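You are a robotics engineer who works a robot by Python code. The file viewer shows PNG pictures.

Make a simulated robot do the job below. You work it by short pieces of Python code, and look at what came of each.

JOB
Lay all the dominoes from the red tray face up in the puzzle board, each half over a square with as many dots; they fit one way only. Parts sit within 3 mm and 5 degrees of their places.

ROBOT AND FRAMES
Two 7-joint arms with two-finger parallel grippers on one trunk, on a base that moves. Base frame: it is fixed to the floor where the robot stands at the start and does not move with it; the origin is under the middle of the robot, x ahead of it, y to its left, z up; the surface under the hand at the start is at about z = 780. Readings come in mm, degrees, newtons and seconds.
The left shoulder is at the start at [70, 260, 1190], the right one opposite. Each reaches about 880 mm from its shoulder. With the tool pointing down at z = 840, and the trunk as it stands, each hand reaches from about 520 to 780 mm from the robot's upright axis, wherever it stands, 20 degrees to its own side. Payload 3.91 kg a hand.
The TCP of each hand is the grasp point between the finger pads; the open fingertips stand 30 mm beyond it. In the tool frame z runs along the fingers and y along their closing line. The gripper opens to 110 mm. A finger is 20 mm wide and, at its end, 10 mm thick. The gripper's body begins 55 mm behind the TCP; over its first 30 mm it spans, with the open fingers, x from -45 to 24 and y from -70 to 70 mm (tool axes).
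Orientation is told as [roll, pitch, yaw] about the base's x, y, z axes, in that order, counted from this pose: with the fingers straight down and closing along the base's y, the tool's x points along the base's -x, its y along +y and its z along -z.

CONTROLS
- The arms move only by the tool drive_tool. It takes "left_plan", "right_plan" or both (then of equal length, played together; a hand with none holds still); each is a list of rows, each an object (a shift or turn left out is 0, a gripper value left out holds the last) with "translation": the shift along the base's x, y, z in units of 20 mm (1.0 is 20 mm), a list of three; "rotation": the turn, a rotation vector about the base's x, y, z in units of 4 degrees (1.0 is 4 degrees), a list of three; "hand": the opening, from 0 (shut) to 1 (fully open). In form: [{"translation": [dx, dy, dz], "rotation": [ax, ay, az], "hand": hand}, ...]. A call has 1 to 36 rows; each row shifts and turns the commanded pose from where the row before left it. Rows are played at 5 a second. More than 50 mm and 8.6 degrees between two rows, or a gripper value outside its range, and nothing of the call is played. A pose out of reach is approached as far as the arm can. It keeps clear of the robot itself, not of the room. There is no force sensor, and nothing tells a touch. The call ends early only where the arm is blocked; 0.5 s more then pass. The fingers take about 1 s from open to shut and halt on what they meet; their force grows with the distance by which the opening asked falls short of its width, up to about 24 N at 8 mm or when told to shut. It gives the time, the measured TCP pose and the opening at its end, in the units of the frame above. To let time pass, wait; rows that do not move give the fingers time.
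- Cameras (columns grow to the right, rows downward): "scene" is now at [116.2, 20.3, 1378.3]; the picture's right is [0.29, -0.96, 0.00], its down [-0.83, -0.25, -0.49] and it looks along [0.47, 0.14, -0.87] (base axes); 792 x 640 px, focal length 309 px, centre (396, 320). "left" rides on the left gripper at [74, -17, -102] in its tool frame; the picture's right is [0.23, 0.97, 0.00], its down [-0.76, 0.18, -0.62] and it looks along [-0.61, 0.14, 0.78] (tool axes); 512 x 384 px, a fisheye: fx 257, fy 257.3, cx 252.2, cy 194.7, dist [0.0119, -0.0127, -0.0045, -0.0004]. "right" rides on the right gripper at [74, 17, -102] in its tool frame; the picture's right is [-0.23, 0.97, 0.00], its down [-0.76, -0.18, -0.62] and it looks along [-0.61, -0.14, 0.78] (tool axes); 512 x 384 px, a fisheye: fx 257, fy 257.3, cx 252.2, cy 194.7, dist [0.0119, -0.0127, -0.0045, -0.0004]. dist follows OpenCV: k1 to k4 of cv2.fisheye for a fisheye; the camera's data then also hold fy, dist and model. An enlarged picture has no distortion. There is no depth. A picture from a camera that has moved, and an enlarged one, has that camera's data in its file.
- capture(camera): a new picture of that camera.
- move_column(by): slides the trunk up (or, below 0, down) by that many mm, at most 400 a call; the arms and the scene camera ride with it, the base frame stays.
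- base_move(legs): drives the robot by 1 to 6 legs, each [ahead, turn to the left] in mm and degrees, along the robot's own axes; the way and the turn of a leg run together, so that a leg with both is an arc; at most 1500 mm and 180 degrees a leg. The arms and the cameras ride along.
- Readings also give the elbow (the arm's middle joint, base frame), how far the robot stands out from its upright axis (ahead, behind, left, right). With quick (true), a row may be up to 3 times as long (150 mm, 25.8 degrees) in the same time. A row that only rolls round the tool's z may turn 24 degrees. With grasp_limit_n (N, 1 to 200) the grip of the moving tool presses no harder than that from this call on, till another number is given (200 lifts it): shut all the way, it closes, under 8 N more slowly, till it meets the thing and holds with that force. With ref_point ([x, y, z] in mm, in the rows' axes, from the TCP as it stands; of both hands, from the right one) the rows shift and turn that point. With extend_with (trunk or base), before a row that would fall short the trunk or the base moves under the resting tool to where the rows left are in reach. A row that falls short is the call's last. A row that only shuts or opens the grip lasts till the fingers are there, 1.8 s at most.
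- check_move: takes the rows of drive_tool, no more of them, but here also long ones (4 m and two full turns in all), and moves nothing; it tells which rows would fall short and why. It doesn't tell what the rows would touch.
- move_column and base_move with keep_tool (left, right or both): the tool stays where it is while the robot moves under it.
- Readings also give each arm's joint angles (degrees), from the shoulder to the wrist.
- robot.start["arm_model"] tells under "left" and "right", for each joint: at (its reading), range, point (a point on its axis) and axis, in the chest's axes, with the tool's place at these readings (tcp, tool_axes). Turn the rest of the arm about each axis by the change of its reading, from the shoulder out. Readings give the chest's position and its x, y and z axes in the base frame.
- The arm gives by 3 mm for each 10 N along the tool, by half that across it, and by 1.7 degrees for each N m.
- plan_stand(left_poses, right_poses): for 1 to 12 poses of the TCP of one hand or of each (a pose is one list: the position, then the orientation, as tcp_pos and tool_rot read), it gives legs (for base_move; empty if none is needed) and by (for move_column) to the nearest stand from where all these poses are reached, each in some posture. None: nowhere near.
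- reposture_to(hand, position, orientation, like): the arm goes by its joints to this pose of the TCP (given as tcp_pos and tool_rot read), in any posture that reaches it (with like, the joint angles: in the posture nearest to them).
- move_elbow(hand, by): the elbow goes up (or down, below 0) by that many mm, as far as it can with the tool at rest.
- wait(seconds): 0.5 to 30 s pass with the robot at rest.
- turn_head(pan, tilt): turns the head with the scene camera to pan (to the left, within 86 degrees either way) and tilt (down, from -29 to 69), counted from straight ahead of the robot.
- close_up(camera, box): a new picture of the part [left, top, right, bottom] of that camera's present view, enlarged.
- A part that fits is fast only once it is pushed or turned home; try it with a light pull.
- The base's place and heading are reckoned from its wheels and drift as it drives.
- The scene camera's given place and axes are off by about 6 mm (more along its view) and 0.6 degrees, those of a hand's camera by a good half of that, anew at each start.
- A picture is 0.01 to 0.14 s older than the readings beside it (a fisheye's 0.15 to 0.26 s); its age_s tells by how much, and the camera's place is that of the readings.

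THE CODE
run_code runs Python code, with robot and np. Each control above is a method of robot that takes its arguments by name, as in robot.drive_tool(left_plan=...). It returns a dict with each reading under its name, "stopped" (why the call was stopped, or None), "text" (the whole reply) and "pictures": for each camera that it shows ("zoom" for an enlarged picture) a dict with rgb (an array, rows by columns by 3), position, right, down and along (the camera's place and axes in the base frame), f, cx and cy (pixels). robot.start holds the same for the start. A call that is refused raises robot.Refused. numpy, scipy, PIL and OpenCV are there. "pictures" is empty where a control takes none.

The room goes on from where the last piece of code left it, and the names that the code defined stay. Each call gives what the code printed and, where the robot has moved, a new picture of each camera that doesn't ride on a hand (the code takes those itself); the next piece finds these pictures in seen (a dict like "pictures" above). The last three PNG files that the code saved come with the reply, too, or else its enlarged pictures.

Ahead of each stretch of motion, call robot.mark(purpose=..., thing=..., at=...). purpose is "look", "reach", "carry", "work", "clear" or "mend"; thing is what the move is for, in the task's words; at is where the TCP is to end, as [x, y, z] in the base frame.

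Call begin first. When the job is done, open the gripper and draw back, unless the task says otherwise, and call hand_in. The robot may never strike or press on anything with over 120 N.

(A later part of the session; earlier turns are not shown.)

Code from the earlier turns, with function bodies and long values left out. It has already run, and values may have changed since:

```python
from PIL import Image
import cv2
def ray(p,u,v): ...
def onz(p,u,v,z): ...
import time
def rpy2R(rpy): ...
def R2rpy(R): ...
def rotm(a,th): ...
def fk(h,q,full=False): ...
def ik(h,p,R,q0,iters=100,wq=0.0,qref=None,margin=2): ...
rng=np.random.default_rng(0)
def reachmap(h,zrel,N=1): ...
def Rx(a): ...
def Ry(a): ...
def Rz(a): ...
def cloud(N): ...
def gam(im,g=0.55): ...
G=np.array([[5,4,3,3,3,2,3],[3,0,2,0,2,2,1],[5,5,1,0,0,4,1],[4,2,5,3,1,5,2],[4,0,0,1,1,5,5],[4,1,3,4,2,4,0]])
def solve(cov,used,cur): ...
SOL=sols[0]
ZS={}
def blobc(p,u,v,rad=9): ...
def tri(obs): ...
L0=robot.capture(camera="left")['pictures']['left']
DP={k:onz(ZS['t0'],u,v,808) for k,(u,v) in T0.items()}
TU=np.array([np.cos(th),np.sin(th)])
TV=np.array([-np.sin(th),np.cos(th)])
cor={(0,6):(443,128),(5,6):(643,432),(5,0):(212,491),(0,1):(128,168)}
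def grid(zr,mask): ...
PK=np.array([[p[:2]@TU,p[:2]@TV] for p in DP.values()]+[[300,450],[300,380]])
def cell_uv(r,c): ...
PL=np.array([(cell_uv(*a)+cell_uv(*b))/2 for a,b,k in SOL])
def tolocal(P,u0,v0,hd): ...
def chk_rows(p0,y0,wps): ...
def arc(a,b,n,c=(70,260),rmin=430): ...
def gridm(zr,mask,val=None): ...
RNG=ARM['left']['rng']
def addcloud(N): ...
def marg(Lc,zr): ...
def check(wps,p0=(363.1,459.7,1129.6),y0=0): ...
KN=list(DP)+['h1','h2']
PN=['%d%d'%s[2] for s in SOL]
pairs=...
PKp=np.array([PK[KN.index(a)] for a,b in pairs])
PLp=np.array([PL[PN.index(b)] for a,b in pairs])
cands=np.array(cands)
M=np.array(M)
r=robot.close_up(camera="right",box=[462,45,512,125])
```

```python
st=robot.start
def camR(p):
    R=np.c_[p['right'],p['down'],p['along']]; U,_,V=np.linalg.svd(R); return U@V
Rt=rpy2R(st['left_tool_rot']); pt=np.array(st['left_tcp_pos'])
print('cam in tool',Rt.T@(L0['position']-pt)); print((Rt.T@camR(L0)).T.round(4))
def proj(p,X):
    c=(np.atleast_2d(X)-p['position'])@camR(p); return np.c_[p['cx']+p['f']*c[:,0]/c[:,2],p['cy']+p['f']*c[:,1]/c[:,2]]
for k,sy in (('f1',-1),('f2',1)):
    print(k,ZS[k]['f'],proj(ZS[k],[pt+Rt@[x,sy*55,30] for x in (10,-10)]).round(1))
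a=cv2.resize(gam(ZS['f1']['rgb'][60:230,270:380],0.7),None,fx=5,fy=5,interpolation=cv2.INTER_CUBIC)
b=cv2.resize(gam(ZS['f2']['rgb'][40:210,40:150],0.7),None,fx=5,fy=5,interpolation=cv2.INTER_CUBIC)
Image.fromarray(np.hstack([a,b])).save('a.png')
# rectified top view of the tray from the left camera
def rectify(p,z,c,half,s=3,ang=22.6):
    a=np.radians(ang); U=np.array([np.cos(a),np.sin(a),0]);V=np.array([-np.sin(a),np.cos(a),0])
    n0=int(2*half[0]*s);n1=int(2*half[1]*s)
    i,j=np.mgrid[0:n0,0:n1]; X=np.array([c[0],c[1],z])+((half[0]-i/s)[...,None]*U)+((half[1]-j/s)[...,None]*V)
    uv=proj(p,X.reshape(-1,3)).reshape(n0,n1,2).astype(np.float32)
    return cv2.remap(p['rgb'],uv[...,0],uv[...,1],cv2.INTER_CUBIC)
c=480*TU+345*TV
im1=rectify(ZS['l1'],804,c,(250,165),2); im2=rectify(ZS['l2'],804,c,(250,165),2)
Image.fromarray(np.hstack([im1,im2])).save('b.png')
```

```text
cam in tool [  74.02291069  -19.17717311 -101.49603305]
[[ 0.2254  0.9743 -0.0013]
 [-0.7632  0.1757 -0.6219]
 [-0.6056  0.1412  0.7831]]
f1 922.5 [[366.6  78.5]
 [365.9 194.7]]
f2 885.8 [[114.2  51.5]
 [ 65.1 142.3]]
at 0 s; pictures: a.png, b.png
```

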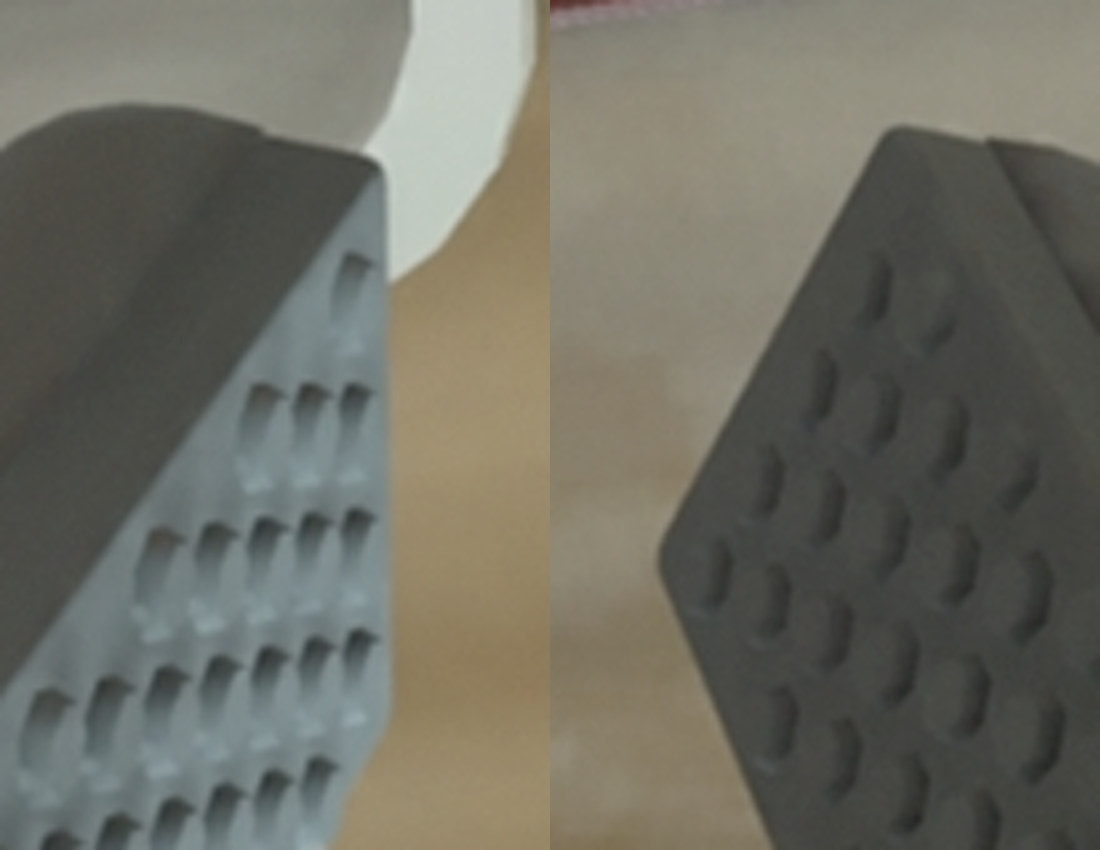

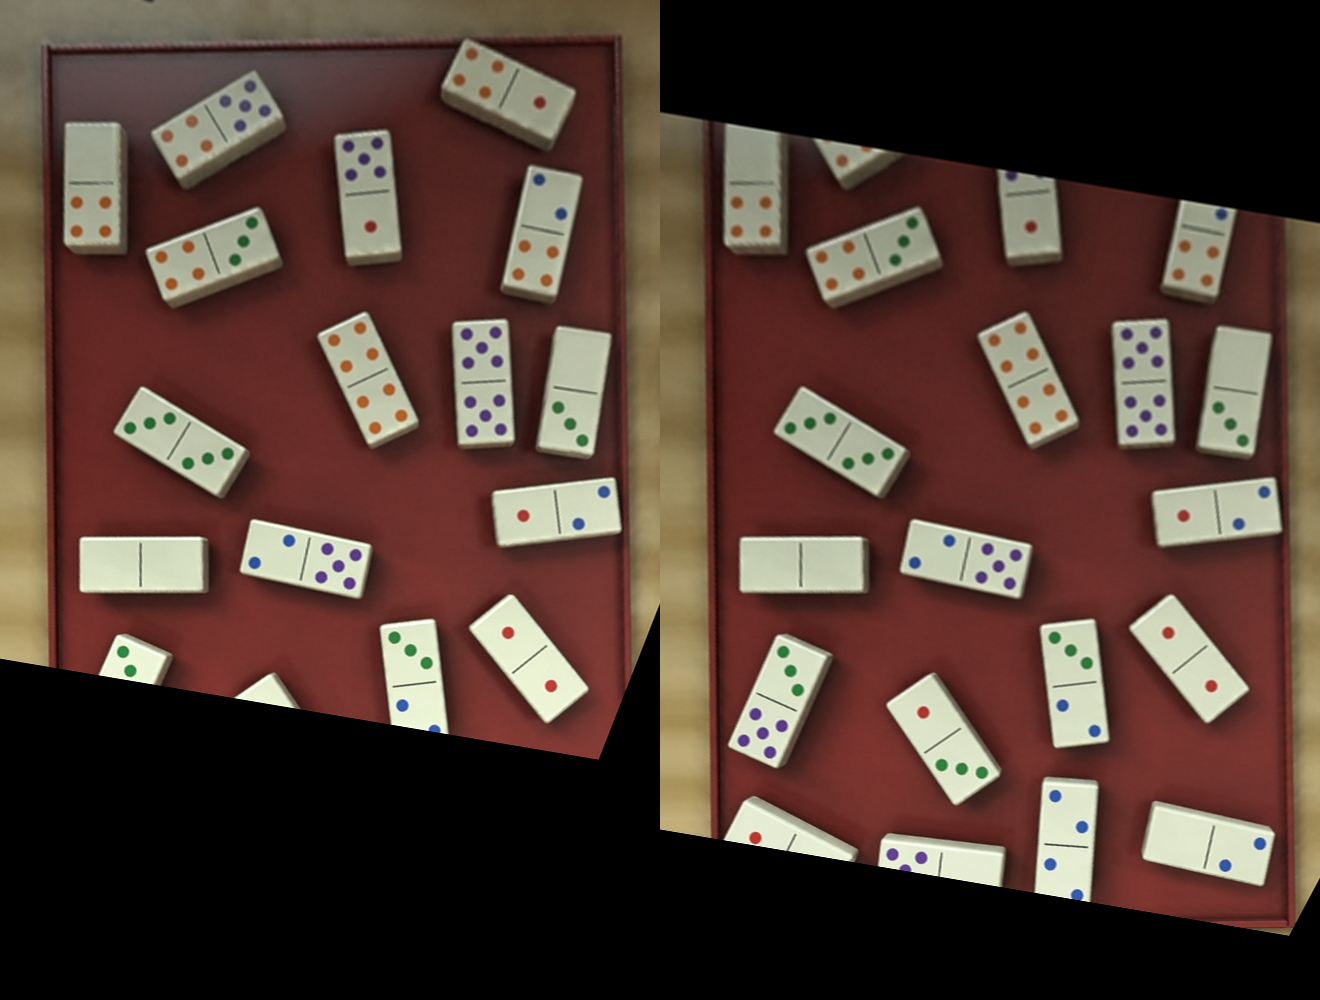

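```python
src=r'''
import numpy as np, cv2
from scipy import ndimage as ndi
from scipy.spatial.transform import Rotation as Rot
PAT={0:[],1:[(0,0)],2:[(1,1),(-1,-1)],3:[(1,1),(0,0),(-1,-1)],4:[(1,1),(1,-1),(-1,1),(-1,-1)],5:[(1,1),(1,-1),(-1,1),(-1,-1),(0,0)]}
def dfeat(name):
    # features of a domino: (kind, half sign, dot a, dot b)
    F=[]
    for sg,ch in ((-1,name[0]),(1,name[1])):
        for a,b in PAT[int(ch)]: F.append(('d',sg,a,b))
    F+= [('l',0,0,1),('l',0,0,-1)]
    return F
def dlocal(f,h,s):
    if f[0]=='d': return np.array([f[1]*h+f[2]*s,f[3]*s,0.])
    return np.array([0,f[3]*10.,0.])
def Rzd(a):
    a=np.radians(a); c,s=np.cos(a),np.sin(a); return np.array([[c,-s,0],[s,c,0],[0,0,1.]])
def prj(cam,X):
    c=(np.atleast_2d(X)-cam['o'])@cam['R']
    return np.c_[cam['cx']+cam['f']*c[:,0]/c[:,2],cam['cy']+cam['f']*c[:,1]/c[:,2]],c[:,2]
def patch(cam,rgb,c,R,ha,hb,s):
    # plane through c with axes R[:,0] (rows, up) and R[:,1] (columns, left)
    na=int(round(ha*s)); nb=int(round(hb*s)); i,j=np.mgrid[-na:na+1,-nb:nb+1]
    X=c-(i/s)[...,None]*R[:,0]-(j/s)[...,None]*R[:,1]
    uv,d=prj(cam,X.reshape(-1,3)); uv=uv.reshape(i.shape+(2,)).astype(np.float32)
    ins=(uv[...,0]>=0)&(uv[...,0]<=rgb.shape[1]-1)&(uv[...,1]>=0)&(uv[...,1]<=rgb.shape[0]-1)&(d.reshape(i.shape)>1)
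    return cv2.remap(rgb,uv[...,0],uv[...,1],cv2.INTER_LINEAR).astype(np.float32),ins,-i/s,-j/s
def darkness(im):
    # relative absorption against the light ground
    px=im.reshape(-1,3); lum=px.min(1); bg=np.median(px[lum>=np.percentile(lum,55)],0)
    return im/np.maximum(bg,8),bg
def find_dot(cam,rgb,c,R,rad=2.9,search=2.5,s=8):
    im,ins,A,B=patch(cam,rgb,c,R,rad+search+1.2,rad+search+1.2,s)
    if ins.mean()<0.6: return None
    if not ins.all(): im[~ins]=np.median(im[ins],0)
    rel,bg=darkness(im)
    if bg.max()<40: return None
    dk=1-rel.min(2); dk=cv2.GaussianBlur(dk,(0,0),1.0)
    k=(np.hypot(A,B)<rad*0.8); n=A.shape[0]//2; r=int((rad+1.3)*s); rr=np.hypot(A,B)[n-r:n+r+1,n-r:n+r+1]
    ker=(rr<rad*0.85)/(rr<rad*0.85).sum()-((rr>rad+0.4)&(rr<rad+1.3))/((rr>rad+0.4)&(rr<rad+1.3)).sum()
    sc=cv2.filter2D(dk,-1,ker.astype(np.float32)); sc[np.hypot(A,B)>search]=-9
    i,j=np.unravel_index(sc.argmax(),sc.shape)
    if sc[i,j]<0.15: return None
    a,b=A[i,j],B[i,j]; d=np.hypot(A-a,B-b)
    if not ins[d<rad+0.8].all(): return None
    cin=np.median(im[d<rad*0.55],0); ring=(d>rad+0.6)&(d<rad+1.3); cout=np.median(im[ring],0)
    dc=cin-cout
    ch=cin/cin.sum()-cout/cout.sum()
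    if np.abs(ch).max()<0.035: return None
    al=((im-cout)@dc)/(dc@dc)
    if (np.abs(al[ring])>0.45).mean()>0.06: return None
    w=np.clip((al-0.25)/0.5,0,1)*(d<rad+0.9); W=w.sum()
    a=(w*A).sum()/W; b=(w*B).sum()/W; r_=np.sqrt(W/np.pi)/s
    C=np.cov(np.c_[A.ravel(),B.ravel()].T,aweights=w.ravel()); ev=np.linalg.eigvalsh(C)
    if abs(r_/rad-1)>0.15 or ev[1]/ev[0]>1.25: return None
    return c+a*R[:,0]+b*R[:,1],r_
def find_line(cam,rgb,c,R,search=2.5,s=8):
    im,ins,A,B=patch(cam,rgb,c,R,search+2.5,13.2,s)
    if not ins.all(): return None
    g=im.mean(2); bg=np.percentile(g,70,axis=0); 
    if np.median(bg)<40: return None
    dk=1-g/np.maximum(bg,8); cols=np.where(np.abs(B[0])<8.5)[0]; a=A[:,0]; P=[]
    sm=cv2.GaussianBlur(dk,(0,0),2)
    for j in cols[::2]:
        v=np.where(np.abs(a)<search,sm[:,j],-1); i=v.argmax()
        if v[i]<0.1: continue
        w=np.clip(dk[:,j]-0.3*v[i],0,None)*(np.abs(a-a[i])<1.3); P.append((B[0,j],(w*a).sum()/w.sum(),v[i]))
    if len(P)<0.85*len(cols[::2]): return None
    P=np.array(P); co=np.polyfit(P[:,0],P[:,1],1); res=P[:,1]-np.polyval(co,P[:,0])
    if res.std()>0.15: return None
    b=B[0]; ac=np.polyval(co,b); prof=np.zeros(len(b)); ref=np.zeros(len(b))
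    ii=(a[0]-ac)*s
    on=np.mean([ndi.map_coordinates(g,[ii+o,np.arange(len(b))],order=1) for o in (-2,0,2)],0)
    off=np.mean([ndi.map_coordinates(g,[ii+o,np.arange(len(b))],order=1,mode='nearest') for o in (-14,14)],0)
    prof=1-on/np.maximum(off,8); lv=np.median(prof[np.abs(b)<8]); n=len(b)//2; E=[]
    for sg in (-1,1):
        j=n
        while 0<j<len(b)-1 and prof[j]>lv/2: j+=sg
        if not 0<j<len(b)-1: return None
        t=(prof[j-sg]-lv/2)/(prof[j-sg]-prof[j]+1e-9); E.append(b[j-sg]+t*(b[j]-b[j-sg]))
    bc=np.mean(E); ln=abs(E[0]-E[1])
    if abs(ln-22.2)>1.6: return None
    d=np.array([co[0],1]); d/=np.linalg.norm(d); m=np.array([np.polyval(co,bc),bc])
    return [c+R[:,:2]@(m+sg*10*d) for sg in (1,-1)],ln
def detect_domino(cam,rgb,name,c,R,h,s,search=2.5,rad=2.9):
    out=[];info=[]
    F=dfeat(name)
    for f in F[:-2]:
        r=find_dot(cam,rgb,c+R@dlocal(f,h,s),R,rad=rad,search=search)
        if r is not None: out.append((f,prj(cam,r[0])[0][0],r[0])); info.append(r[1])
    r=find_line(cam,rgb,c,R,search=search)
    if r is not None:
        for f,X in zip(F[-2:],r[0]): out.append((f,prj(cam,X)[0][0],X))
        info.append(r[1])
    return out,info
def fit2d(Lp,Wp):
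    Lp=np.array(Lp)[:,:2];Wp=np.array(Wp)[:,:2]; a=Lp-Lp.mean(0); b=Wp-Wp.mean(0)
    t=np.degrees(np.arctan2((a[:,0]*b[:,1]-a[:,1]*b[:,0]).sum(),(a*b).sum())); R=Rzd(t)[:2,:2]
    c=Wp.mean(0)-R@Lp.mean(0); return c,t,np.linalg.norm(Wp-(Lp@R.T+c),axis=1)
'''
open('vis.py','w').write(src); exec(src)
raw={'04':((92,153),(91,217)),'45':((187,141),(245,106)),'34':((243,241),(180,265)),'15':((370,226),(364,159)),'14':((540,103),(479,73)),'24':((550,197),(535,263)),'44':((354,347),(382,409)),'55':((482,348),(486,416)),'03':((581,357),(570,424)),'12':((523,516),(591,508)),'33':((150,423),(208,459)),'00':((107,565),(174,565)),'25':((272,552),(338,566)),'23':((418,718),(410,650)),'11':((508,633),(551,686)),'35':((130,671),(103,733)),'13':((263,712),(302,769)),'22':((409,811),(404,880)),'02':((516,840),(583,855)),'05':((314,876),(246,870)),'01':((157,868),(95,838))}
DOM={}
for k,(a,b) in raw.items():
    P=[(730-p[1]/2)*TU+(510-p[0]/2)*TV for p in (a,b)]; d=P[1]-P[0]
    DOM[k]=np.r_[(P[0]+P[1])/2,np.degrees(np.arctan2(d[1],d[0]))]
def gcam(p): return dict(o=np.array(p['position']),R=camR(p),f=p['f'],cx=p['cx'],cy=p['cy'])
for k in DOM:
  for im in ('l1','l2'):
    o,info=detect_domino(gcam(ZS[im]),ZS[im]['rgb'],k,np.r_[DOM[k][:2],804],Rzd(DOM[k][2]),17,7.2)
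    if len(o)>=2:
        c,t,e=fit2d([dlocal(x[0],17,7.2) for x in o],[x[2] for x in o]); print(k,im,len(o),len(dfeat(k)),c.round(1),round(t,1),e.max().round(2),np.round(info,1))
    else: print(k,im,'-')
```

```text
04 l1 6 6 [411.1 674.5] -157.6 0.15 [ 2.8  2.8  2.8  2.8 22. ]
04 l2 6 6 [411.1 674.4] -157.6 0.11 [ 2.7  2.7  2.7  2.7 21.9]
45 l1 11 11 [462.5 628.2] -36.5 0.14 [ 2.9  2.8  2.9  2.8  2.9  2.9  2.9  2.9  2.9 21.4]
45 l2 -
34 l1 9 9 [401.8 605.3] 133.3 0.05 [ 2.9  2.8  2.9  2.9  2.9  2.9  2.9 21.5]
34 l2 9 9 [401.8 605.1] 133.3 0.18 [ 2.7  2.7  2.7  2.7  2.8  2.8  2.8 21.6]
15 l1 8 8 [459.6 545. ] 28.1 0.06 [ 2.8  2.8  2.8  2.9  2.8  2.8 22. ]
15 l2 3 8 [459.6 544.9] 28.2 0.04 [ 2.7 21.7]
14 l1 7 7 [535.2 499.8] 86.9 0.1 [ 2.8  2.8  2.8  2.8  2.8 21.7]
14 l2 -
24 l1 8 8 [476.2 456.9] -169.8 0.08 [ 2.8  2.8  2.9  2.9  2.8  2.9 21.7]
24 l2 6 8 [476.1 456.7] -169.8 0.05 [ 2.7  2.7  2.7  2.7 21.9]
44 l1 10 10 [374.2 509.3] -132.3 0.04 [ 2.9  2.9  2.9  2.9  2.9  2.9  2.9  2.9 22. ]
44 l2 10 10 [374.3 509.2] -132.3 0.12 [ 2.8  2.8  2.8  2.8  2.8  2.8  2.8  2.8 21.9]
55 l1 12 12 [394.8 455. ] -154.3 0.06 [ 2.9  2.9  2.9  2.9  2.9  2.9  3.   3.   3.   3.  22. ]
55 l2 12 12 [394.7 454.9] -154.3 0.09 [ 2.8  2.8  2.8  2.8  2.8  2.8  2.9  2.8  2.8  2.8 22.1]
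03 l1 5 5 [408.4 411.1] -166.0 0.05 [ 3.   2.9  2.9 22. ]
03 l2 5 5 [408.4 410.9] -166.1 0.03 [ 2.8  2.8  2.8 22.2]
12 l1 5 5 [348.9 396. ] -60.8 0.12 [ 3.   3.   3.  22.1]
12 l2 5 5 [348.8 395.9] -60.7 0.13 [ 2.9  2.9  2.9 22.1]
33 l1 8 8 [308.9 584.4] -98.7 0.04 [ 2.9  2.9  2.9  2.9  2.9  2.9 22. ]
33 l2 8 8 [308.9 584.3] -98.7 0.13 [ 2.8  2.8  2.8  2.9  2.9  2.9 21.7]
00 l1 2 2 [244.3 578.2] -67.4 0.0 [21.9]
00 l2 2 2 [244.3 578.1] -67.5 0.0 [22.]
25 l1 9 9 [278.7 503.4] -79.6 0.08 [ 3.  3.  3.  3.  3.  3.  3. 22.]
25 l2 9 9 [278.7 503.3] -79.6 0.07 [ 2.9  2.9  2.9  2.9  2.9  2.9  2.9 21.9]
23 l1 6 7 [241.9 428.9] 29.2 0.09 [ 3.   3.   3.   3.  21.9]
23 l2 7 7 [241.9 428.8] 29.2 0.13 [ 3.  3.  3.  3.  3. 22.]
11 l1 4 4 [275.4 380.5] -118.5 0.09 [ 3.   3.  22.1]
11 l2 4 4 [275.4 380.4] -118.5 0.1 [ 2.9  2.9 22. ]
35 l1 2 10 [176.4 563. ] 178.5 0.01 [3. 3.]
35 l2 10 10 [176.4 562.9] 178.6 0.08 [ 3.   3.   3.   3.   3.   3.   3.   3.  21.7]
13 l1 -
13 l2 6 6 [190.5 478.9] -123.1 0.09 [ 3.  3.  3.  3. 22.]
22 l1 -
22 l2 5 6 [165.8 401.7] -161.6 0.12 [ 3.   3.   3.  21.9]
02 l1 -
02 l2 4 4 [192.6 335.3] -80.1 0.12 [ 3.  3. 22.]
05 l1 -
05 l2 2 7 [128.  454.9] 105.9 0.03 [3.  3.1]
01 l1 -
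01 l2 -
at 0 s; pictures: none, as the robot has not moved
```

```python
for k in DOM:
  for im in ('l2','l1'):
    o,info=detect_domino(gcam(ZS[im]),ZS[im]['rgb'],k,np.r_[DOM[k][:2],804],Rzd(DOM[k][2]),17,7.2)
    if len(o)>=2 and (len(o)>=len(dfeat(k))-1 or k=='05'):
        c,t,e=fit2d([dlocal(x[0],17,7.2) for x in o],[x[2] for x in o]); DOM[k]=np.r_[c,t]
def cell_l(r,c,p=34.): return np.array([(2.5-r)*p,(3-c)*p,0])
Lp=[cell_l(*k) for k in cor]; Wp=[onz(ZS['b0'],u,v,796) for u,v in cor.values()]
c,t,e=fit2d(Lp,Wp); print(c,t,e); BRD=np.r_[c,t]
TGT={}
for a,b,k in SOL:
    if G[a]>G[b]: a,b=b,a
    TGT['%d%d'%k]=(a,b)
def rect(c,ang,ha,hb):
    R=Rzd(ang)[:2,:2]; return np.array(c[:2])+np.array([[ha,hb],[ha,-hb],[-ha,-hb],[-ha,hb]])@R.T
def segd(p,a,b):
    t=np.clip((p-a)@(b-a)/((b-a)@(b-a)),0,1); return np.linalg.norm(p-a-t*(b-a))
def pdist(P,Q):
    if cv2.intersectConvexConvex(P.astype(np.float32),Q.astype(np.float32))[0]>0: return -1
    return min(min(segd(p,B[i],B[(i+1)%4]) for p in A for i in range(4)) for A,B in ((P,Q),(Q,P)))
GRIPS={'W0':(0,0),'W-':(0,-17),'W+':(0,17),'L':(90,0)}
def fingers(pose,g,gap=3.5):
    da,e=GRIPS[g]; c=pose[:2]+Rzd(pose[2])[:2,0]*e; half=(14 if da==0 else 31); ang=pose[2]+da
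    return [rect(c+Rzd(ang)[:2,1]*s*(half+gap/2+5),ang,10,5+gap/2) for s in (-1,1)]
def tpose_l(k):
    a,b=TGT[k]; A=cell_l(*a);B=cell_l(*b); return np.r_[((A+B)/2)[:2],np.degrees(np.arctan2((B-A)[1],(B-A)[0]))]
NM=sorted(DOM); IX={k:i for i,k in enumerate(NM)}
BLKp={};BLKb={}
for k in NM:
    for g in GRIPS:
        BLKp[k,g]=sum(1<<IX[j] for j in NM if j!=k and min(pdist(F,rect(DOM[j],DOM[j][2],31,14)) for F in fingers(DOM[k],g))<2.5)
        BLKb[k,g]=sum(1<<IX[j] for j in NM if j!=k and min(pdist(F,rect(tpose_l(j),tpose_l(j)[2],31,14)) for F in fingers(tpose_l(k),g))<1)
    print(k,{g:[j for j in NM if BLKp[k,g]>>IX[j]&1] for g in GRIPS})
def search(first,last,done=(),W=4000):
    fm=sum(1<<IX[k] for k in first); s0=sum(1<<IX[k] for k in done)
    beam={s0:(0,[])}
    for step in range(21-len(done)):
        nb={}
        for s,(sc,seq) in beam.items():
            for k in NM:
                if s>>IX[k]&1: continue
                if k in last and (s&fm)!=fm: continue
                best=None
                for g in GRIPS:
                    if BLKp[k,g]&~s: continue
                    v=(0 if BLKb[k,g]&s else 1)-{'W0':0,'L':0.03,'W-':0.1,'W+':0.1}[g]
                    if best is None or v>best[0]: best=(v,g)
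                if best is None: continue
                s2=s|1<<IX[k]; v=sc+best[0]
                if s2 not in nb or nb[s2][0]<v: nb[s2]=(v,seq+[(k,best[1],best[0]>0.5)])
        def pot(s): return sum(any(not BLKb[k,g]&s for g in GRIPS) for k in NM if not s>>IX[k]&1)
        it=sorted(nb.items(),key=lambda x:-(x[1][0]+0.7*pot(x[0])))[:W]; beam=dict(it)
    return list(beam.values())[0]
t=time.time(); print(search(['14','45','04','34','15','33'],['13','35','22','02','05','01'],W=600),time.time()-t)
print(search([],[],W=600))
```

```text
[ 557.51590071 -341.09382641] 24.920151826476886 [2.68758404 3.45045755 3.13383626 2.19695776]
00 {'W0': [], 'W-': [], 'W+': [], 'L': []}
01 {'W0': [], 'W-': [], 'W+': [], 'L': ['05']}
02 {'W0': [], 'W-': [], 'W+': [], 'L': []}
03 {'W0': [], 'W-': [], 'W+': ['55'], 'L': ['12']}
04 {'W0': [], 'W-': ['45'], 'W+': [], 'L': []}
05 {'W0': [], 'W-': [], 'W+': [], 'L': ['01']}
11 {'W0': [], 'W-': [], 'W+': [], 'L': []}
12 {'W0': ['03'], 'W-': [], 'W+': ['03'], 'L': []}
13 {'W0': [], 'W-': [], 'W+': [], 'L': []}
14 {'W0': [], 'W-': ['24'], 'W+': [], 'L': []}
15 {'W0': [], 'W-': [], 'W+': [], 'L': []}
22 {'W0': [], 'W-': [], 'W+': [], 'L': []}
23 {'W0': [], 'W-': [], 'W+': [], 'L': []}
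24 {'W0': [], 'W-': [], 'W+': [], 'L': ['14', '55']}
25 {'W0': [], 'W-': [], 'W+': [], 'L': []}
33 {'W0': [], 'W-': [], 'W+': [], 'L': []}
34 {'W0': [], 'W-': [], 'W+': [], 'L': []}
35 {'W0': [], 'W-': [], 'W+': [], 'L': []}
44 {'W0': [], 'W-': [], 'W+': [], 'L': []}
45 {'W0': [], 'W-': [], 'W+': [], 'L': []}
55 {'W0': [], 'W-': [], 'W+': ['03'], 'L': []}
(16.520000000000003, [('04', 'W0', True), ('23', 'W0', True), ('24', 'W0', True), ('33', 'W0', True), ('34', 'W0', True), ('45', 'W0', True), ('55', 'L', True), ('15', 'L', True), ('03', 'W0', True), ('44', 'W0', True), ('12', 'L', True), ('14', 'L', True), ('01', 'W0', False), ('05', 'L', True), ('25', 'L', True), ('11', 'W-', True), ('00', 'W-', True), ('35', 'W-', True), ('02', 'W0', False), ('13', 'W0', False), ('22', 'W0', False)]) 0.6155922412872314
(17.660000000000004, [('00', 'W0', True), ('02', 'W0', True), ('03', 'W0', True), ('05', 'W0', True), ('23', 'W0', True), ('11', 'W0', True), ('12', 'W0', True), ('44', 'W0', True), ('01', 'L', True), ('14', 'L', True), ('34', 'L', True), ('35', 'L', True), ('45', 'L', True), ('55', 'L', True), ('04', 'W0', True), ('33', 'W+', True), ('22', 'W0', False), ('24', 'L', True), ('13', 'L', True), ('15', 'W0', False), ('25', 'W0', False)])
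at 0 s; pictures: none, as the robot has not moved
```

```python
src2=r'''
BPAT={k:[(a,-b) for a,b in v] for k,v in PAT.items()}
def bfeat(cells): return [('b',r,c,a,b) for r,c in cells for a,b in BPAT[int(G[r,c])]]
def blocal(f,p,s): return np.array([(2.5-f[1])*p+f[3]*s,(3-f[2])*p+f[4]*s,0.])
def detect_board(cam,rgb,c,R,cells,p=34.,s=7.2,search=2.5,rad=2.9):
    out=[];info=[]
    for f in bfeat(cells):
        r=find_dot(cam,rgb,c+R@blocal(f,p,s),R,rad=rad,search=search)
        if r is not None: out.append((f,prj(cam,r[0])[0][0],r[0])); info.append(r[1])
    return out,info
'''
open('vis2.py','w').write(src2); exec(src2)
ALLC=[(r,c) for r in range(6) for c in range(7)]
im=rectify(ZS['b0'],790,BRD,(125,145),3,ang=BRD[2]); Image.fromarray(im).save('a.png')
for z in (786,790,794,798,802):
    Wp=[onz(ZS['b0'],u,v,z) for u,v in ((443,134),(281,484),(510,246),(522,379),(250,279))]
    Lp=[cell_l(*k) for k in ((0,6),(5,1),(2,6),(4,5),(2,2))]
    c,t,e=fit2d(Lp,Wp); print(z,c,t,e.round(1))
```

```text
786 [ 562.34182944 -345.96351661] 24.3683964855886 [4.2 3.6 1.4 1.4 2.2]
790 [ 559.25506124 -343.27138525] 24.368396485588615 [3.4 2.7 1.  1.  1.7]
794 [ 556.16829305 -340.5792539 ] 24.368396485588587 [2.7 1.8 0.7 0.6 1.2]
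798 [ 553.08152486 -337.88712254] 24.36839648558861 [2.  0.9 0.7 0.3 0.8]
802 [ 549.99475666 -335.19499118] 24.3683964855886 [1.3 0.3 1.  0.4 0.5]
at 0 s; pictures: a.png
```

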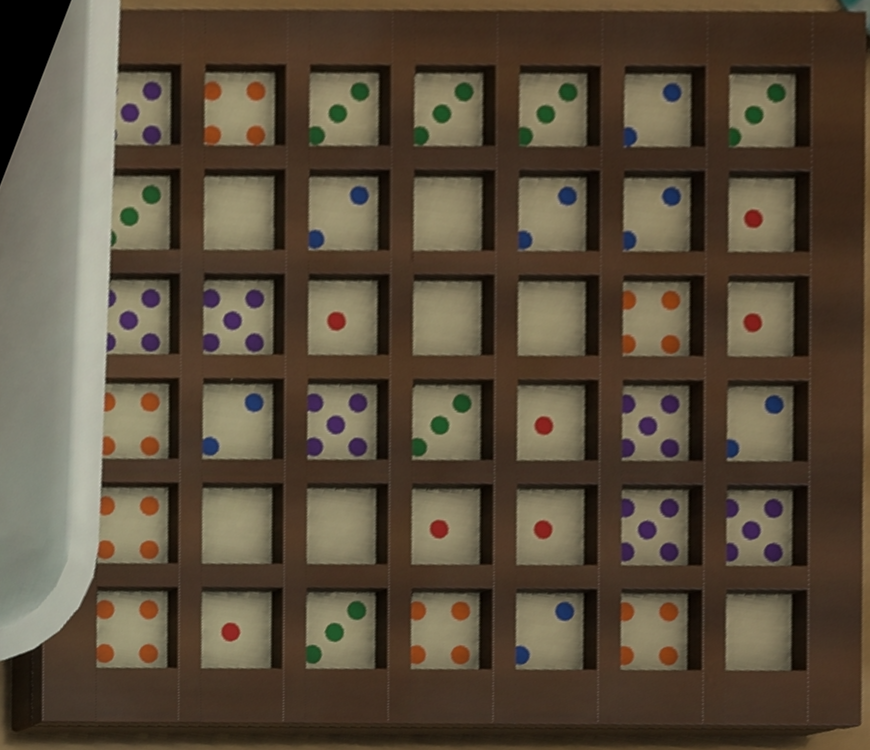

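```python
BRD=np.array([550.,-335,24.4])
def tpose(k,B=None):
    B=BRD if B is None else B; t=tpose_l(k); return np.r_[B[:2]+Rzd(B[2])[:2,:2]@t[:2],t[2]+B[2]]
Pp=np.array([DOM[k][:2] for k in NM]); Pb=np.array([tpose(k)[:2] for k in NM])
def mm(Lc,zr=-358):
    m=np.minimum(marg(Lc,zr),marg(Lc,zr+60)); rmax=np.sqrt(688**2-(-zr-190)**2)
    return np.minimum(m,(rmax-np.hypot(*(Lc-[70,260]).T))*0.45)
C2=[];MP=[];MB=[]
for x in range(-160,200,10):
    for y in range(-340,60,10):
        if x*TU[0]+y*TU[1]>40: continue
        for h in range(-50,-4,3):
            C2.append((x,y,h)); MP.append(mm(tolocal(Pp,x,y,h))); MB.append(mm(tolocal(Pb,x,y,h)))
C2=np.array(C2);MP=np.array(MP);MB=np.array(MB); MM=np.minimum(MP,MB)
gA=[IX[k] for k in ('34','14','15','33')]; gB=[IX[k] for k in ('13','35','22','02','05','01')]
sA=np.minimum(np.minimum(MM[:,gA].min(1),MP[:,IX['45']]),MB[:,IX['04']]); sB=np.minimum(MM[:,gB].min(1),MB[:,IX['45']])
print(NM)
for s in (sA,sB):
    for j in np.argsort(-s)[[0,5,10,20,40,80,160]]: print(C2[j],s[j].round(1),MM[j].round().astype(int))
def bestq(p,yaw,n=30,seed=None):
    out=[]
    for i in range(n):
        q0=rng.uniform([-30,0,-140,30,-70,-30,-90],[120,110,-30,120,70,30,90])
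        q,e=ik('left',np.array(p,float),rpy2R([0,0,yaw]),q0,iters=40)
        if e<0.5: out.append((np.minimum(q-RNG[:,0],RNG[:,1]-q).min(),q))
    out.sort(key=lambda x:-x[0]); return out
for m,q in bestq([415,640,990-1190],-110)[:12]: print(round(m),q.round(),fk('left',q,True)[2][3].round())
print(robot.check_move(right_plan=chk_rows([311.9,54.2,1022],0,[[400,-100,1022,-5],[430,-350,1022,-20]]))['text'])
```

```text
['00', '01', '02', '03', '04', '05', '11', '12', '13', '14', '15', '22', '23', '24', '25', '33', '34', '35', '44', '45', '55']
[  10 -110  -32] 20.8 [14  0  3 23 15  1 10 19 12 23 23  9 12 24 13 21 22  7 25 14 24]
[  40 -130  -29] 20.5 [15  1  4 23 13  1 10 18 11 21 25  9 15 25 14 22 23  8 25 13 24]
[   0 -110  -32] 20.4 [16  1  3 23 13  2  8 19 14 23 23 11  9 24 11 20 22  8 25 14 24]
[  20 -120  -32] 19.6 [13  0  4 24 12  0 12 20  9 23 24  7 16 24 16 20 23  7 25 16 24]
[  30 -140  -29] 19.0 [16  2  6 24  8  3 12 19 13 22 24 11 17 24 15 22 23  9 25 15 24]
[ 10 -90 -35] 18.0 [11 -1  1 24 20 -1 10 17  6 23 23  2 12 24 14 18 22  4 25 15 23]
[  50 -140  -32] 16.7 [10 -1  4 25  7 -1 17 22  4 24 25  1 16 24 17 17 23  5 24 19 24]
[ -50 -270  -23] 19.5 [  8  20  21  23 -55  20  17  24  23 -14 -12  20  15  17  21  -2 -25  19
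  20 -46  22]
[ -50 -260  -23] 18.8 [ 13  19  22  24 -51  19  16  24  23 -10  -8  20  13  21  21   3 -21  21
  24 -42  22]
[ -40 -260  -23] 18.4 [ 13  18  22  24 -49  19  18  24  23  -7  -6  21  16  23  21   4 -19  21
  24 -40  22]
[ -40 -280  -20] 17.9 [  7  22  22  24 -56  18  17  24  23 -15 -13  21  15  17  21  -2 -26  18
  19 -47  23]
[ -30 -270  -20] 17.1 [ 13  21  22  25 -50  17  16  24  23  -8  -7  21  16  23  21   3 -20  20
  24 -41  23]
[ -10 -280  -23] 15.8 [  7  18  22  24 -53  16  21  25  22  -7  -8  22  20  23  23  -1 -22  16
  20 -42  23]
[ -30 -230  -23] 14.7 [ 22  16  21  25 -35  15  14  24  23   6   8  21  13  23  19  18  -5  22
  24 -26  23]
24 [-29. 123.  -3.  91. -53.  28.  -1.] [198. 576. 166.]
23 [-30. 120.   4.  90. -61.  26.  -4.] [191. 588. 149.]
19 [-31. 118.   8.  89. -65.  24.  -6.] [188. 593. 139.]
18 [-31. 117.   9.  89. -66.  23.  -7.] [186. 595. 136.]
17 [-31. 117.  10.  89. -67.  23.  -7.] [186. 596. 133.]
17 [-31. 116.  10.  89. -67.  23.  -7.] [186. 596. 133.]
17 [-31. 116.  10.  89. -67.  23.  -7.] [186. 596. 133.]
16 [-32. 116.  12.  88. -68.  22.  -7.] [185. 598. 130.]
16 [-32. 116.  12.  88. -68.  22.  -8.] [185. 598. 129.]
16 [-32. 116.  12.  88. -68.  22.  -8.] [185. 598. 129.]
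15 [-32. 115.  13.  88. -69.  22.  -8.] [185. 599. 128.]
14 [-32. 115.  14.  88. -70.  22.  -8.] [184. 600. 125.]
right hand would fall short: row 2 (row 2: joint 3, 7 at its end (1 is at the shoulder); short by 41.0 mm and 2.0 degrees; another posture of the arm reaches the last pose; with extend_with the robot looks for a place from which the rows are in reach)
at 0 s; pictures: scene
```

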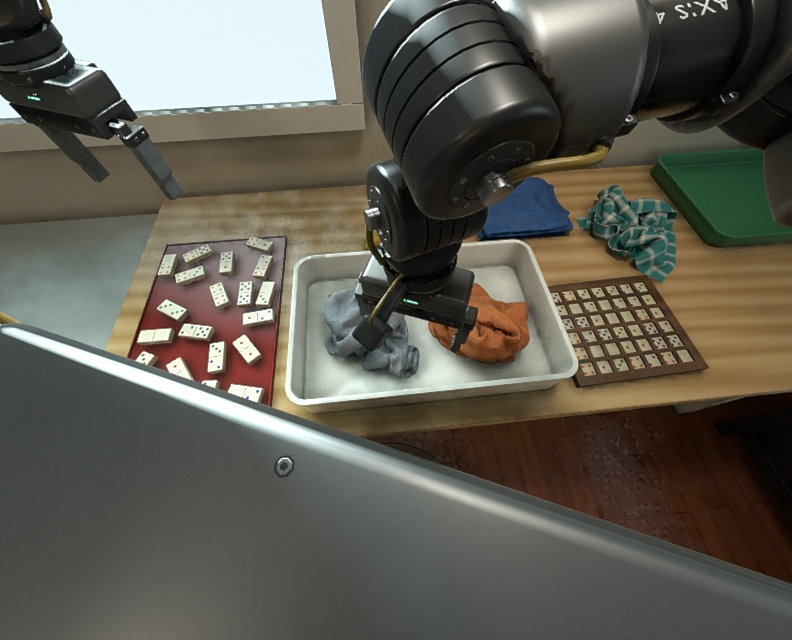

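```python
def check2(wps,p0=(363.1,459.7,1129.6),y0=0):
    rows=chk_rows(p0,y0,wps)
    rr=[{"translation":[0,0,0]} for _ in rows]; rr[0]={"translation":[6,-12,0]}
    try:
        r=robot.check_move(left_plan=rows,right_plan=rr)
        return r['text'].split('right hand')[0].replace('(1 is at the shoulder)','').split('; with extend')[0].split('; another')[0].split('; the last')[0].replace('left hand would fall short','FS').strip() or 'ok'
    except robot.Refused as e: return 'REF '+str(e)
t=time.time()
for up in (0,70):
  z0=832-up
  for pre in ([[380,620,z0+40,-60],[500,300,z0+70,-90]],[[300,640,z0+20,-60],[400,560,z0+20,-70],[520,300,z0+70,-90]],[[150,720,z0+70,-30],[400,640,z0+70,-70],[520,300,z0+70,-90]],[[100,650,z0+70,-30],[350,550,z0+70,-70],[500,300,z0+70,-90]]):
    print(up,pre[0],check2(pre+[[550,100,z0,-100]]))
print(time.time()-t)
```

```text
0 [380, 620, 872, -60] FS: row 3 (row 3: joint 1, 2 at its end ; short by 210.0 mm and 10.0 degrees
0 [300, 640, 852, -60] every row is in reach
0 [150, 720, 902, -30] FS: row 3, 4 (row 3: joint 1, 2 at its end ; short by 7.0 mm and 0.0 degrees
0 [100, 650, 902, -30] FS: row 2, 4 (row 2: joint 5 at its end ; short by 29.0 mm and 5.0 degrees
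70 [380, 620, 802, -60] FS: row 2, 3 (row 2: joint 1, 2 at its end ; short by 74.0 mm and 6.0 degrees
70 [300, 640, 782, -60] every row is in reach
70 [150, 720, 832, -30] every row is in reach
70 [100, 650, 832, -30] every row is in reach
3.070740222930908
at 0 s; pictures: scene
```

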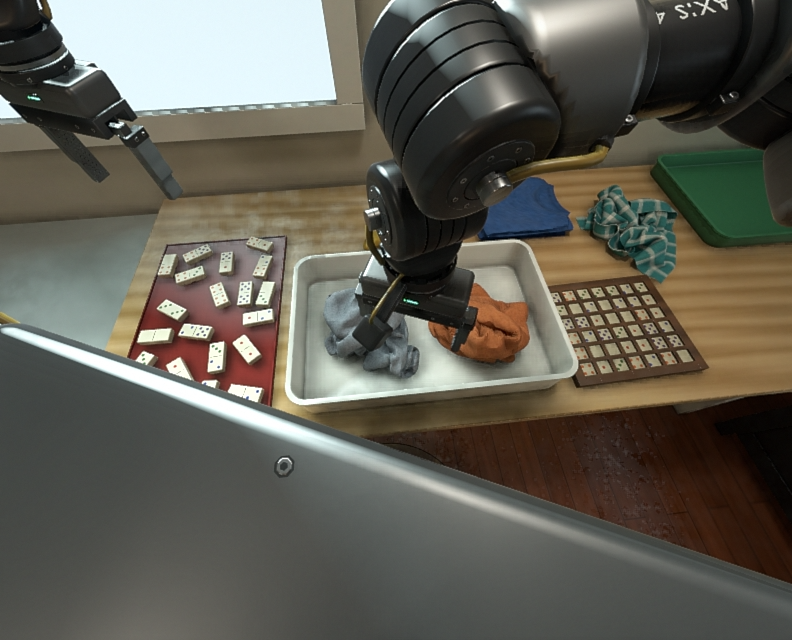

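```python
SA=(10,-110,-32); SB=(-50,-265,-23)
t=time.time()
for up in (0,60):
  z0=832-up
  pre=[[300,640,z0+20,-60],[400,560,z0+20,-70],[520,300,z0+70,-90],[540,150,z0+70,-100]]
  for k,stn in (('34',SA),('14',SA),('33',SA),('55',SA),('22',SB),('01',SB),('23',SB)):
    pk=tolocal(Pp[[IX[k]]],*stn)[0]; pl=tolocal(Pb[[IX[k]]],*stn)[0]
    for rmin in (400,520):
        w=list(pre); w+=arc(w[-1],[*pk,z0+70,-20],6,rmin=rmin); w.append([*pk,z0,-20]); w.append([*pk,z0+70,-20])
        w+=arc(w[-1],[*pl,z0+70,-100],6,rmin=rmin); w.append([*pl,z0,-100])
        print(up,k,pk.round(),pl.round(),rmin,check2(w))
print(time.time()-t)
```

```text
0 34 [-47. 814.] [582. 194.] 400 FS: row 8, 9, 10, 11, 12, 13, 14, 15 (row 8: joint 3, 5 at its end ; short by 100.0 mm and 10.0 degrees
0 34 [-47. 814.] [582. 194.] 520 FS: row 8, 9, 10, 11, 12, 13, 14, 15 (row 8: joint 3, 5 at its end ; short by 35.0 mm and 3.0 degrees
0 14 [122. 795.] [540.  39.] 400 FS: row 8, 9, 10, 11, 12, 13, 14 (row 8: joint 3, 5 at its end ; short by 11.0 mm and 1.0 degrees
0 14 [122. 795.] [540.  39.] 520 FS: row 9, 10, 11, 12, 13, 14 (row 9: joint 5 at its end ; short by 78.0 mm and 7.0 degrees
0 33 [-114.  747.] [638. 157.] 400 FS: row 8, 9, 10, 11, 12, 13, 14, 15 (row 8: joint 3, 5 at its end ; short by 141.0 mm and 13.0 degrees
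0 33 [-114.  747.] [638. 157.] 520 FS: row 8, 9, 10, 11, 12, 13, 14, 15 (row 8: joint 3, 5 at its end ; short by 94.0 mm and 6.0 degrees
0 55 [ 27. 683.] [516. 157.] 400 FS: row 8, 9, 10, 11, 12, 13, 14, 15 (row 8: joint 3, 5 at its end ; short by 70.0 mm and 7.0 degrees
0 55 [ 27. 683.] [516. 157.] 520 FS: row 8, 9, 10, 11, 12, 13, 14 (row 8: joint 3, 5 at its end ; short by 7.0 mm and 1.0 degrees
0 22 [-62. 698.] [652. 173.] 400 FS: row 8, 9, 10, 11, 12, 13, 14, 15 (row 8: joint 3, 5 at its end ; short by 122.0 mm and 12.0 degrees
0 22 [-62. 698.] [652. 173.] 520 FS: row 8, 9, 10, 11, 12, 13, 14, 15 (row 8: joint 3, 5 at its end ; short by 73.0 mm and 5.0 degrees
0 01 [-165.  793.] [484. 166.] 400 FS: row 7, 8, 9, 10, 11, 12, 13, 14, 15 (row 7: joint 3, 5 at its end ; short by 5.0 mm and 0.0 degrees
0 01 [-165.  793.] [484. 166.] 520 FS: row 8, 9, 10, 11, 12, 13, 14, 15 (row 8: joint 5 at its end ; short by 112.0 mm and 8.0 degrees
0 23 [ -2. 753.] [700. 175.] 400 FS: row 8, 9, 10, 11, 12, 13, 14, 15 (row 8: joint 3, 5 at its end ; short by 84.0 mm and 8.0 degrees
0 23 [ -2. 753.] [700. 175.] 520 FS: row 8, 9, 10, 11, 12, 13, 14 (row 8: joint 3, 5 at its end ; short by 15.0 mm and 1.0 degrees
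60 34 [-47. 814.] [582. 194.] 400 every row is in reach
60 34 [-47. 814.] [582. 194.] 520 every row is in reach
60 14 [122. 795.] [540.  39.] 400 every row is in reach
60 14 [122. 795.] [540.  39.] 520 every row is in reach
60 33 [-114.  747.] [638. 157.] 400 every row is in reach
60 33 [-114.  747.] [638. 157.] 520 every row is in reach
60 55 [ 27. 683.] [516. 157.] 400 every row is in reach
60 55 [ 27. 683.] [516. 157.] 520 every row is in reach
60 22 [-62. 698.] [652. 173.] 400 every row is in reach
60 22 [-62. 698.] [652. 173.] 520 every row is in reach
60 01 [-165.  793.] [484. 166.] 400 every row is in reach
60 01 [-165.  793.] [484. 166.] 520 every row is in reach
60 23 [ -2. 753.] [700. 175.] 400 FS: row 19 (row 19: joint 3 at its end ; short by 35.0 mm and 0.0 degrees
60 23 [ -2. 753.] [700. 175.] 520 FS: row 19 (row 19: joint 3 at its end ; short by 34.0 mm and 0.0 degrees
18.514219760894775
at 0 s; pictures: scene
```

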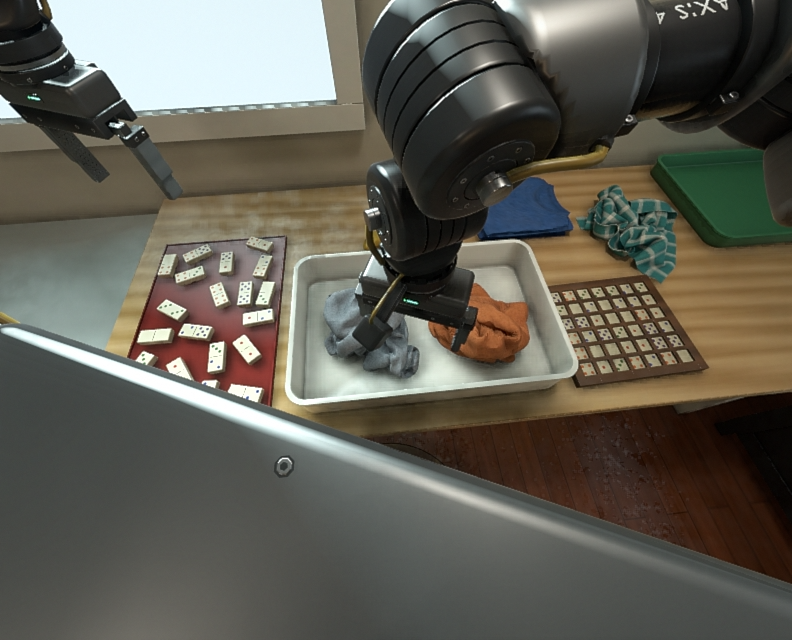

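```python
t=time.time()
for zc in (-340,-325,-310):
  z0=1190+zc-70
  pre=[[300,640,780,-60],[400,560,780,-70],[520,300,830,-90],[540,150,z0+70,-100]]
  for k,stn in (('33',SA),('55',SA),('01',SB)):
    pk=tolocal(Pp[[IX[k]]],*stn)[0]; pl=tolocal(Pb[[IX[k]]],*stn)[0]
    for rmin in (380,480):
        w=list(pre); w+=arc(w[-1],[*pk,z0+70,-20],6,rmin=rmin); w.append([*pk,z0-20,-20]); w.append([*pk,z0+70,-20])
        w+=arc(w[-1],[*pl,z0+70,-100],6,rmin=rmin)
        print(zc,k,rmin,check2(w))
def mm(Lc,zr=-445):
    m=np.minimum(marg(Lc,zr),marg(Lc,zr+70)); rmax=np.sqrt(688**2-(-zr-190)**2)
    return np.minimum(m,(rmax-np.hypot(*(Lc-[70,260]).T))*0.45)
C2=[];MP=[];MB=[]
for x in range(-160,200,10):
    for y in range(-340,60,10):
        if x*TU[0]+y*TU[1]>50: continue
        for h in range(-50,-4,3):
            C2.append((x,y,h)); MP.append(mm(tolocal(Pp,x,y,h))); MB.append(mm(tolocal(Pb,x,y,h)))
C2=np.array(C2);MP=np.array(MP);MB=np.array(MB); MM=np.minimum(MP,MB)
print('best each',dict(zip(NM,MM.max(0).round().astype(int).tolist())))
def two(cross):
    keep=np.where((MM>14).sum(1)>=6)[0][::2]; best=(-9,)
    for a in keep:
        if MB[a,IX['04']]<12: continue
        S_=np.maximum(MM[a],MM[keep]); S_[:,IX['04']]=MB[a,IX['04']]
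        S_[:,IX[cross]]=np.minimum(MP[a,IX[cross]],MB[keep,IX[cross]])
        s=S_.min(1); b=s.argmax()
        if s[b]>best[0]: best=(s[b],a,keep[b])
    return best
for cr in ('45','01','33'):
    b=two(cr); print(cr,b[0],C2[b[1]],C2[b[2]]); print(MM[b[1]].round().astype(int)); print(MM[b[2]].round().astype(int))
print(time.time()-t)
```

```text
-340 33 380 every row is in reach
-340 33 480 every row is in reach
-340 55 380 every row is in reach
-340 55 480 every row is in reach
-340 01 380 every row is in reach
-340 01 480 every row is in reach
-325 33 380 every row is in reach
-325 33 480 every row is in reach
-325 55 380 every row is in reach
-325 55 480 every row is in reach
-325 01 380 every row is in reach
-325 01 480 every row is in reach
-310 33 380 every row is in reach
-310 33 480 every row is in reach
-310 55 380 every row is in reach
-310 55 480 every row is in reach
-310 01 380 every row is in reach
-310 01 480 every row is in reach
best each {'00': 25, '01': 25, '02': 25, '03': 25, '04': 19, '05': 24, '11': 25, '12': 25, '13': 25, '14': 25, '15': 25, '22': 25, '23': 25, '24': 25, '25': 25, '33': 25, '34': 25, '35': 25, '44': 25, '45': 21, '55': 25}
45 15.182908058166504 [  0 -90 -35] [  20 -260  -20]
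[18  6  9 25  6  5 -4 18 18 23 24 16 -4 24  9 22 24 12 24 12 25]
[  8  17  24  25 -51  15  17  23  25  -4  -5  24  19  24  20   0 -20  16
  24 -40  24]
01 14.515118598937988 [   0 -250  -23] [  20 -100  -35]
[  8  15  24  24 -51  17  18  24  24  -6  -6  24  17  24  21   0 -21  17
  24 -41  24]
[15  5 11 25  4  8  5 20 14 23 25 12  6 24 14 22 24  9 25 15 24]
33 14.515118598937988 [  20 -100  -35] [   0 -250  -23]
[15  5 11 25  4  8  5 20 14 23 25 12  6 24 14 22 24  9 25 15 24]
[  8  15  24  24 -51  17  18  24  24  -6  -6  24  17  24  21   0 -21  17
  24 -41  24]
23.4274640083313
at 0 s; pictures: scene
```

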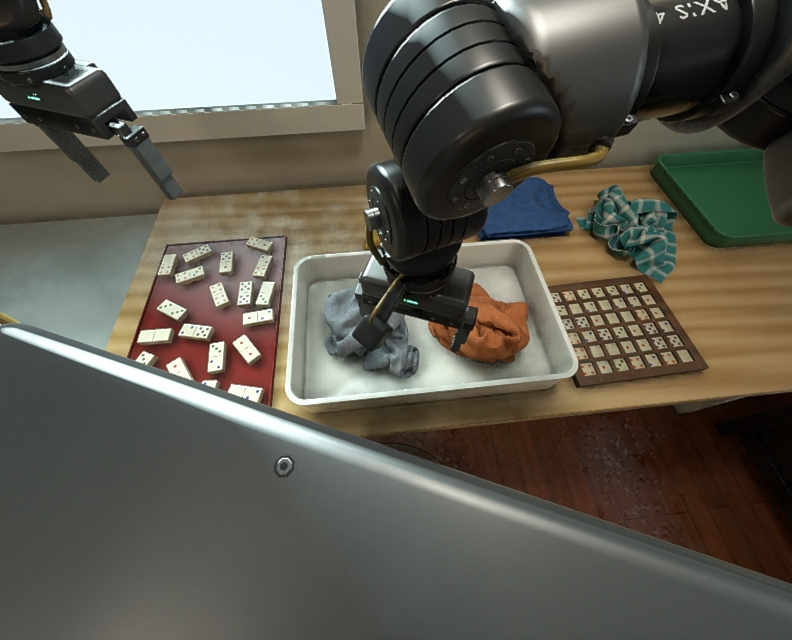

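```python
def bestq2(p,yaw,seeds):
    out=[]
    for q0 in seeds:
        q,e=ik('left',np.array(p,float),rpy2R([0,0,yaw]),q0,iters=60)
        if e<0.5: out.append((np.minimum(q-RNG[:,0],RNG[:,1]-q).min(),q))
    return out
for z in (960,829):
  for m,q in bestq2([411,674,z-1190],-110 if z>900 else -157.6,[[j1,70,j3,75,-70,0,0] for j1,j3 in ((60,-70),(80,-95),(95,-110),(110,-125),(130,-140))]): print(z,round(m),q.round(),fk('left',q,True)[2][3].round())
for tgt in ([430,-260,960,20],[430,-300,960,30],[440,-340,950,30]):
    print(tgt,robot.check_move(right_plan=chk_rows([311.9,54.2,1022],0,[[400,-80,990,10],tgt]))['text'][:200])
r=robot.close_up(camera="left",box=[0,120,130,250]); ZS['y1']=r["pictures"]["zoom"]; Image.fromarray(gam(ZS['y1']['rgb'],0.7)).save('a.png')
r=robot.close_up(camera="scene",box=[330,170,500,300]); ZS['y2']=r["pictures"]["zoom"]; Image.fromarray(gam(ZS['y2']['rgb'],0.7)).save('b.png')
```

```text
960 2 [ 129.   74. -139.   77.  -82.   13.  -21.] [182. 617.  62.]
960 3 [ 130.   74. -140.   77.  -81.   13.  -20.] [182. 617.  63.]
960 3 [ 130.   74. -140.   77.  -81.   13.  -20.] [182. 617.  63.]
960 2 [ 129.   74. -139.   77.  -82.   13.  -21.] [182. 617.  62.]
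960 3 [ 132.   73. -144.   77.  -80.   14.  -20.] [182. 616.  68.]
829 7 [ 69.  75. -82.  69. -77.  -1. -74.] [190. 618. -41.]
829 13 [  84.   75. -105.   71.  -71.    5.  -71.] [195. 618. -20.]
829 18 [  95.   74. -120.   73.  -66.    9.  -68.] [200. 617.  -5.]
829 11 [ 104.   72. -136.   74.  -60.   13.  -64.] [206. 614.  12.]
829 2 [ 109.   71. -145.   75.  -55.   15.  -61.] [212. 611.  23.]
[430, -260, 960, 20] right hand would fall short: row 2 (row 2: joint 3, 7 at its end (1 is at the shoulder); short by 136.0 mm and 8.0 degrees; another posture of the arm reaches the last pose; with extend_with the robot
[430, -300, 960, 30] right hand would fall short: row 2 (row 2: joint 3, 7 at its end (1 is at the shoulder); short by 185.0 mm and 17.0 degrees; another posture of the arm reaches the last pose; with extend_with the robo
[440, -340, 950, 30] right hand would fall short: row 2 (row 2: joint 3, 7 at its end (1 is at the shoulder); short by 222.0 mm and 17.0 degrees; another posture of the arm reaches the last pose; with extend_with the robo
at 0 s; pictures: scene, a.png, b.png
```

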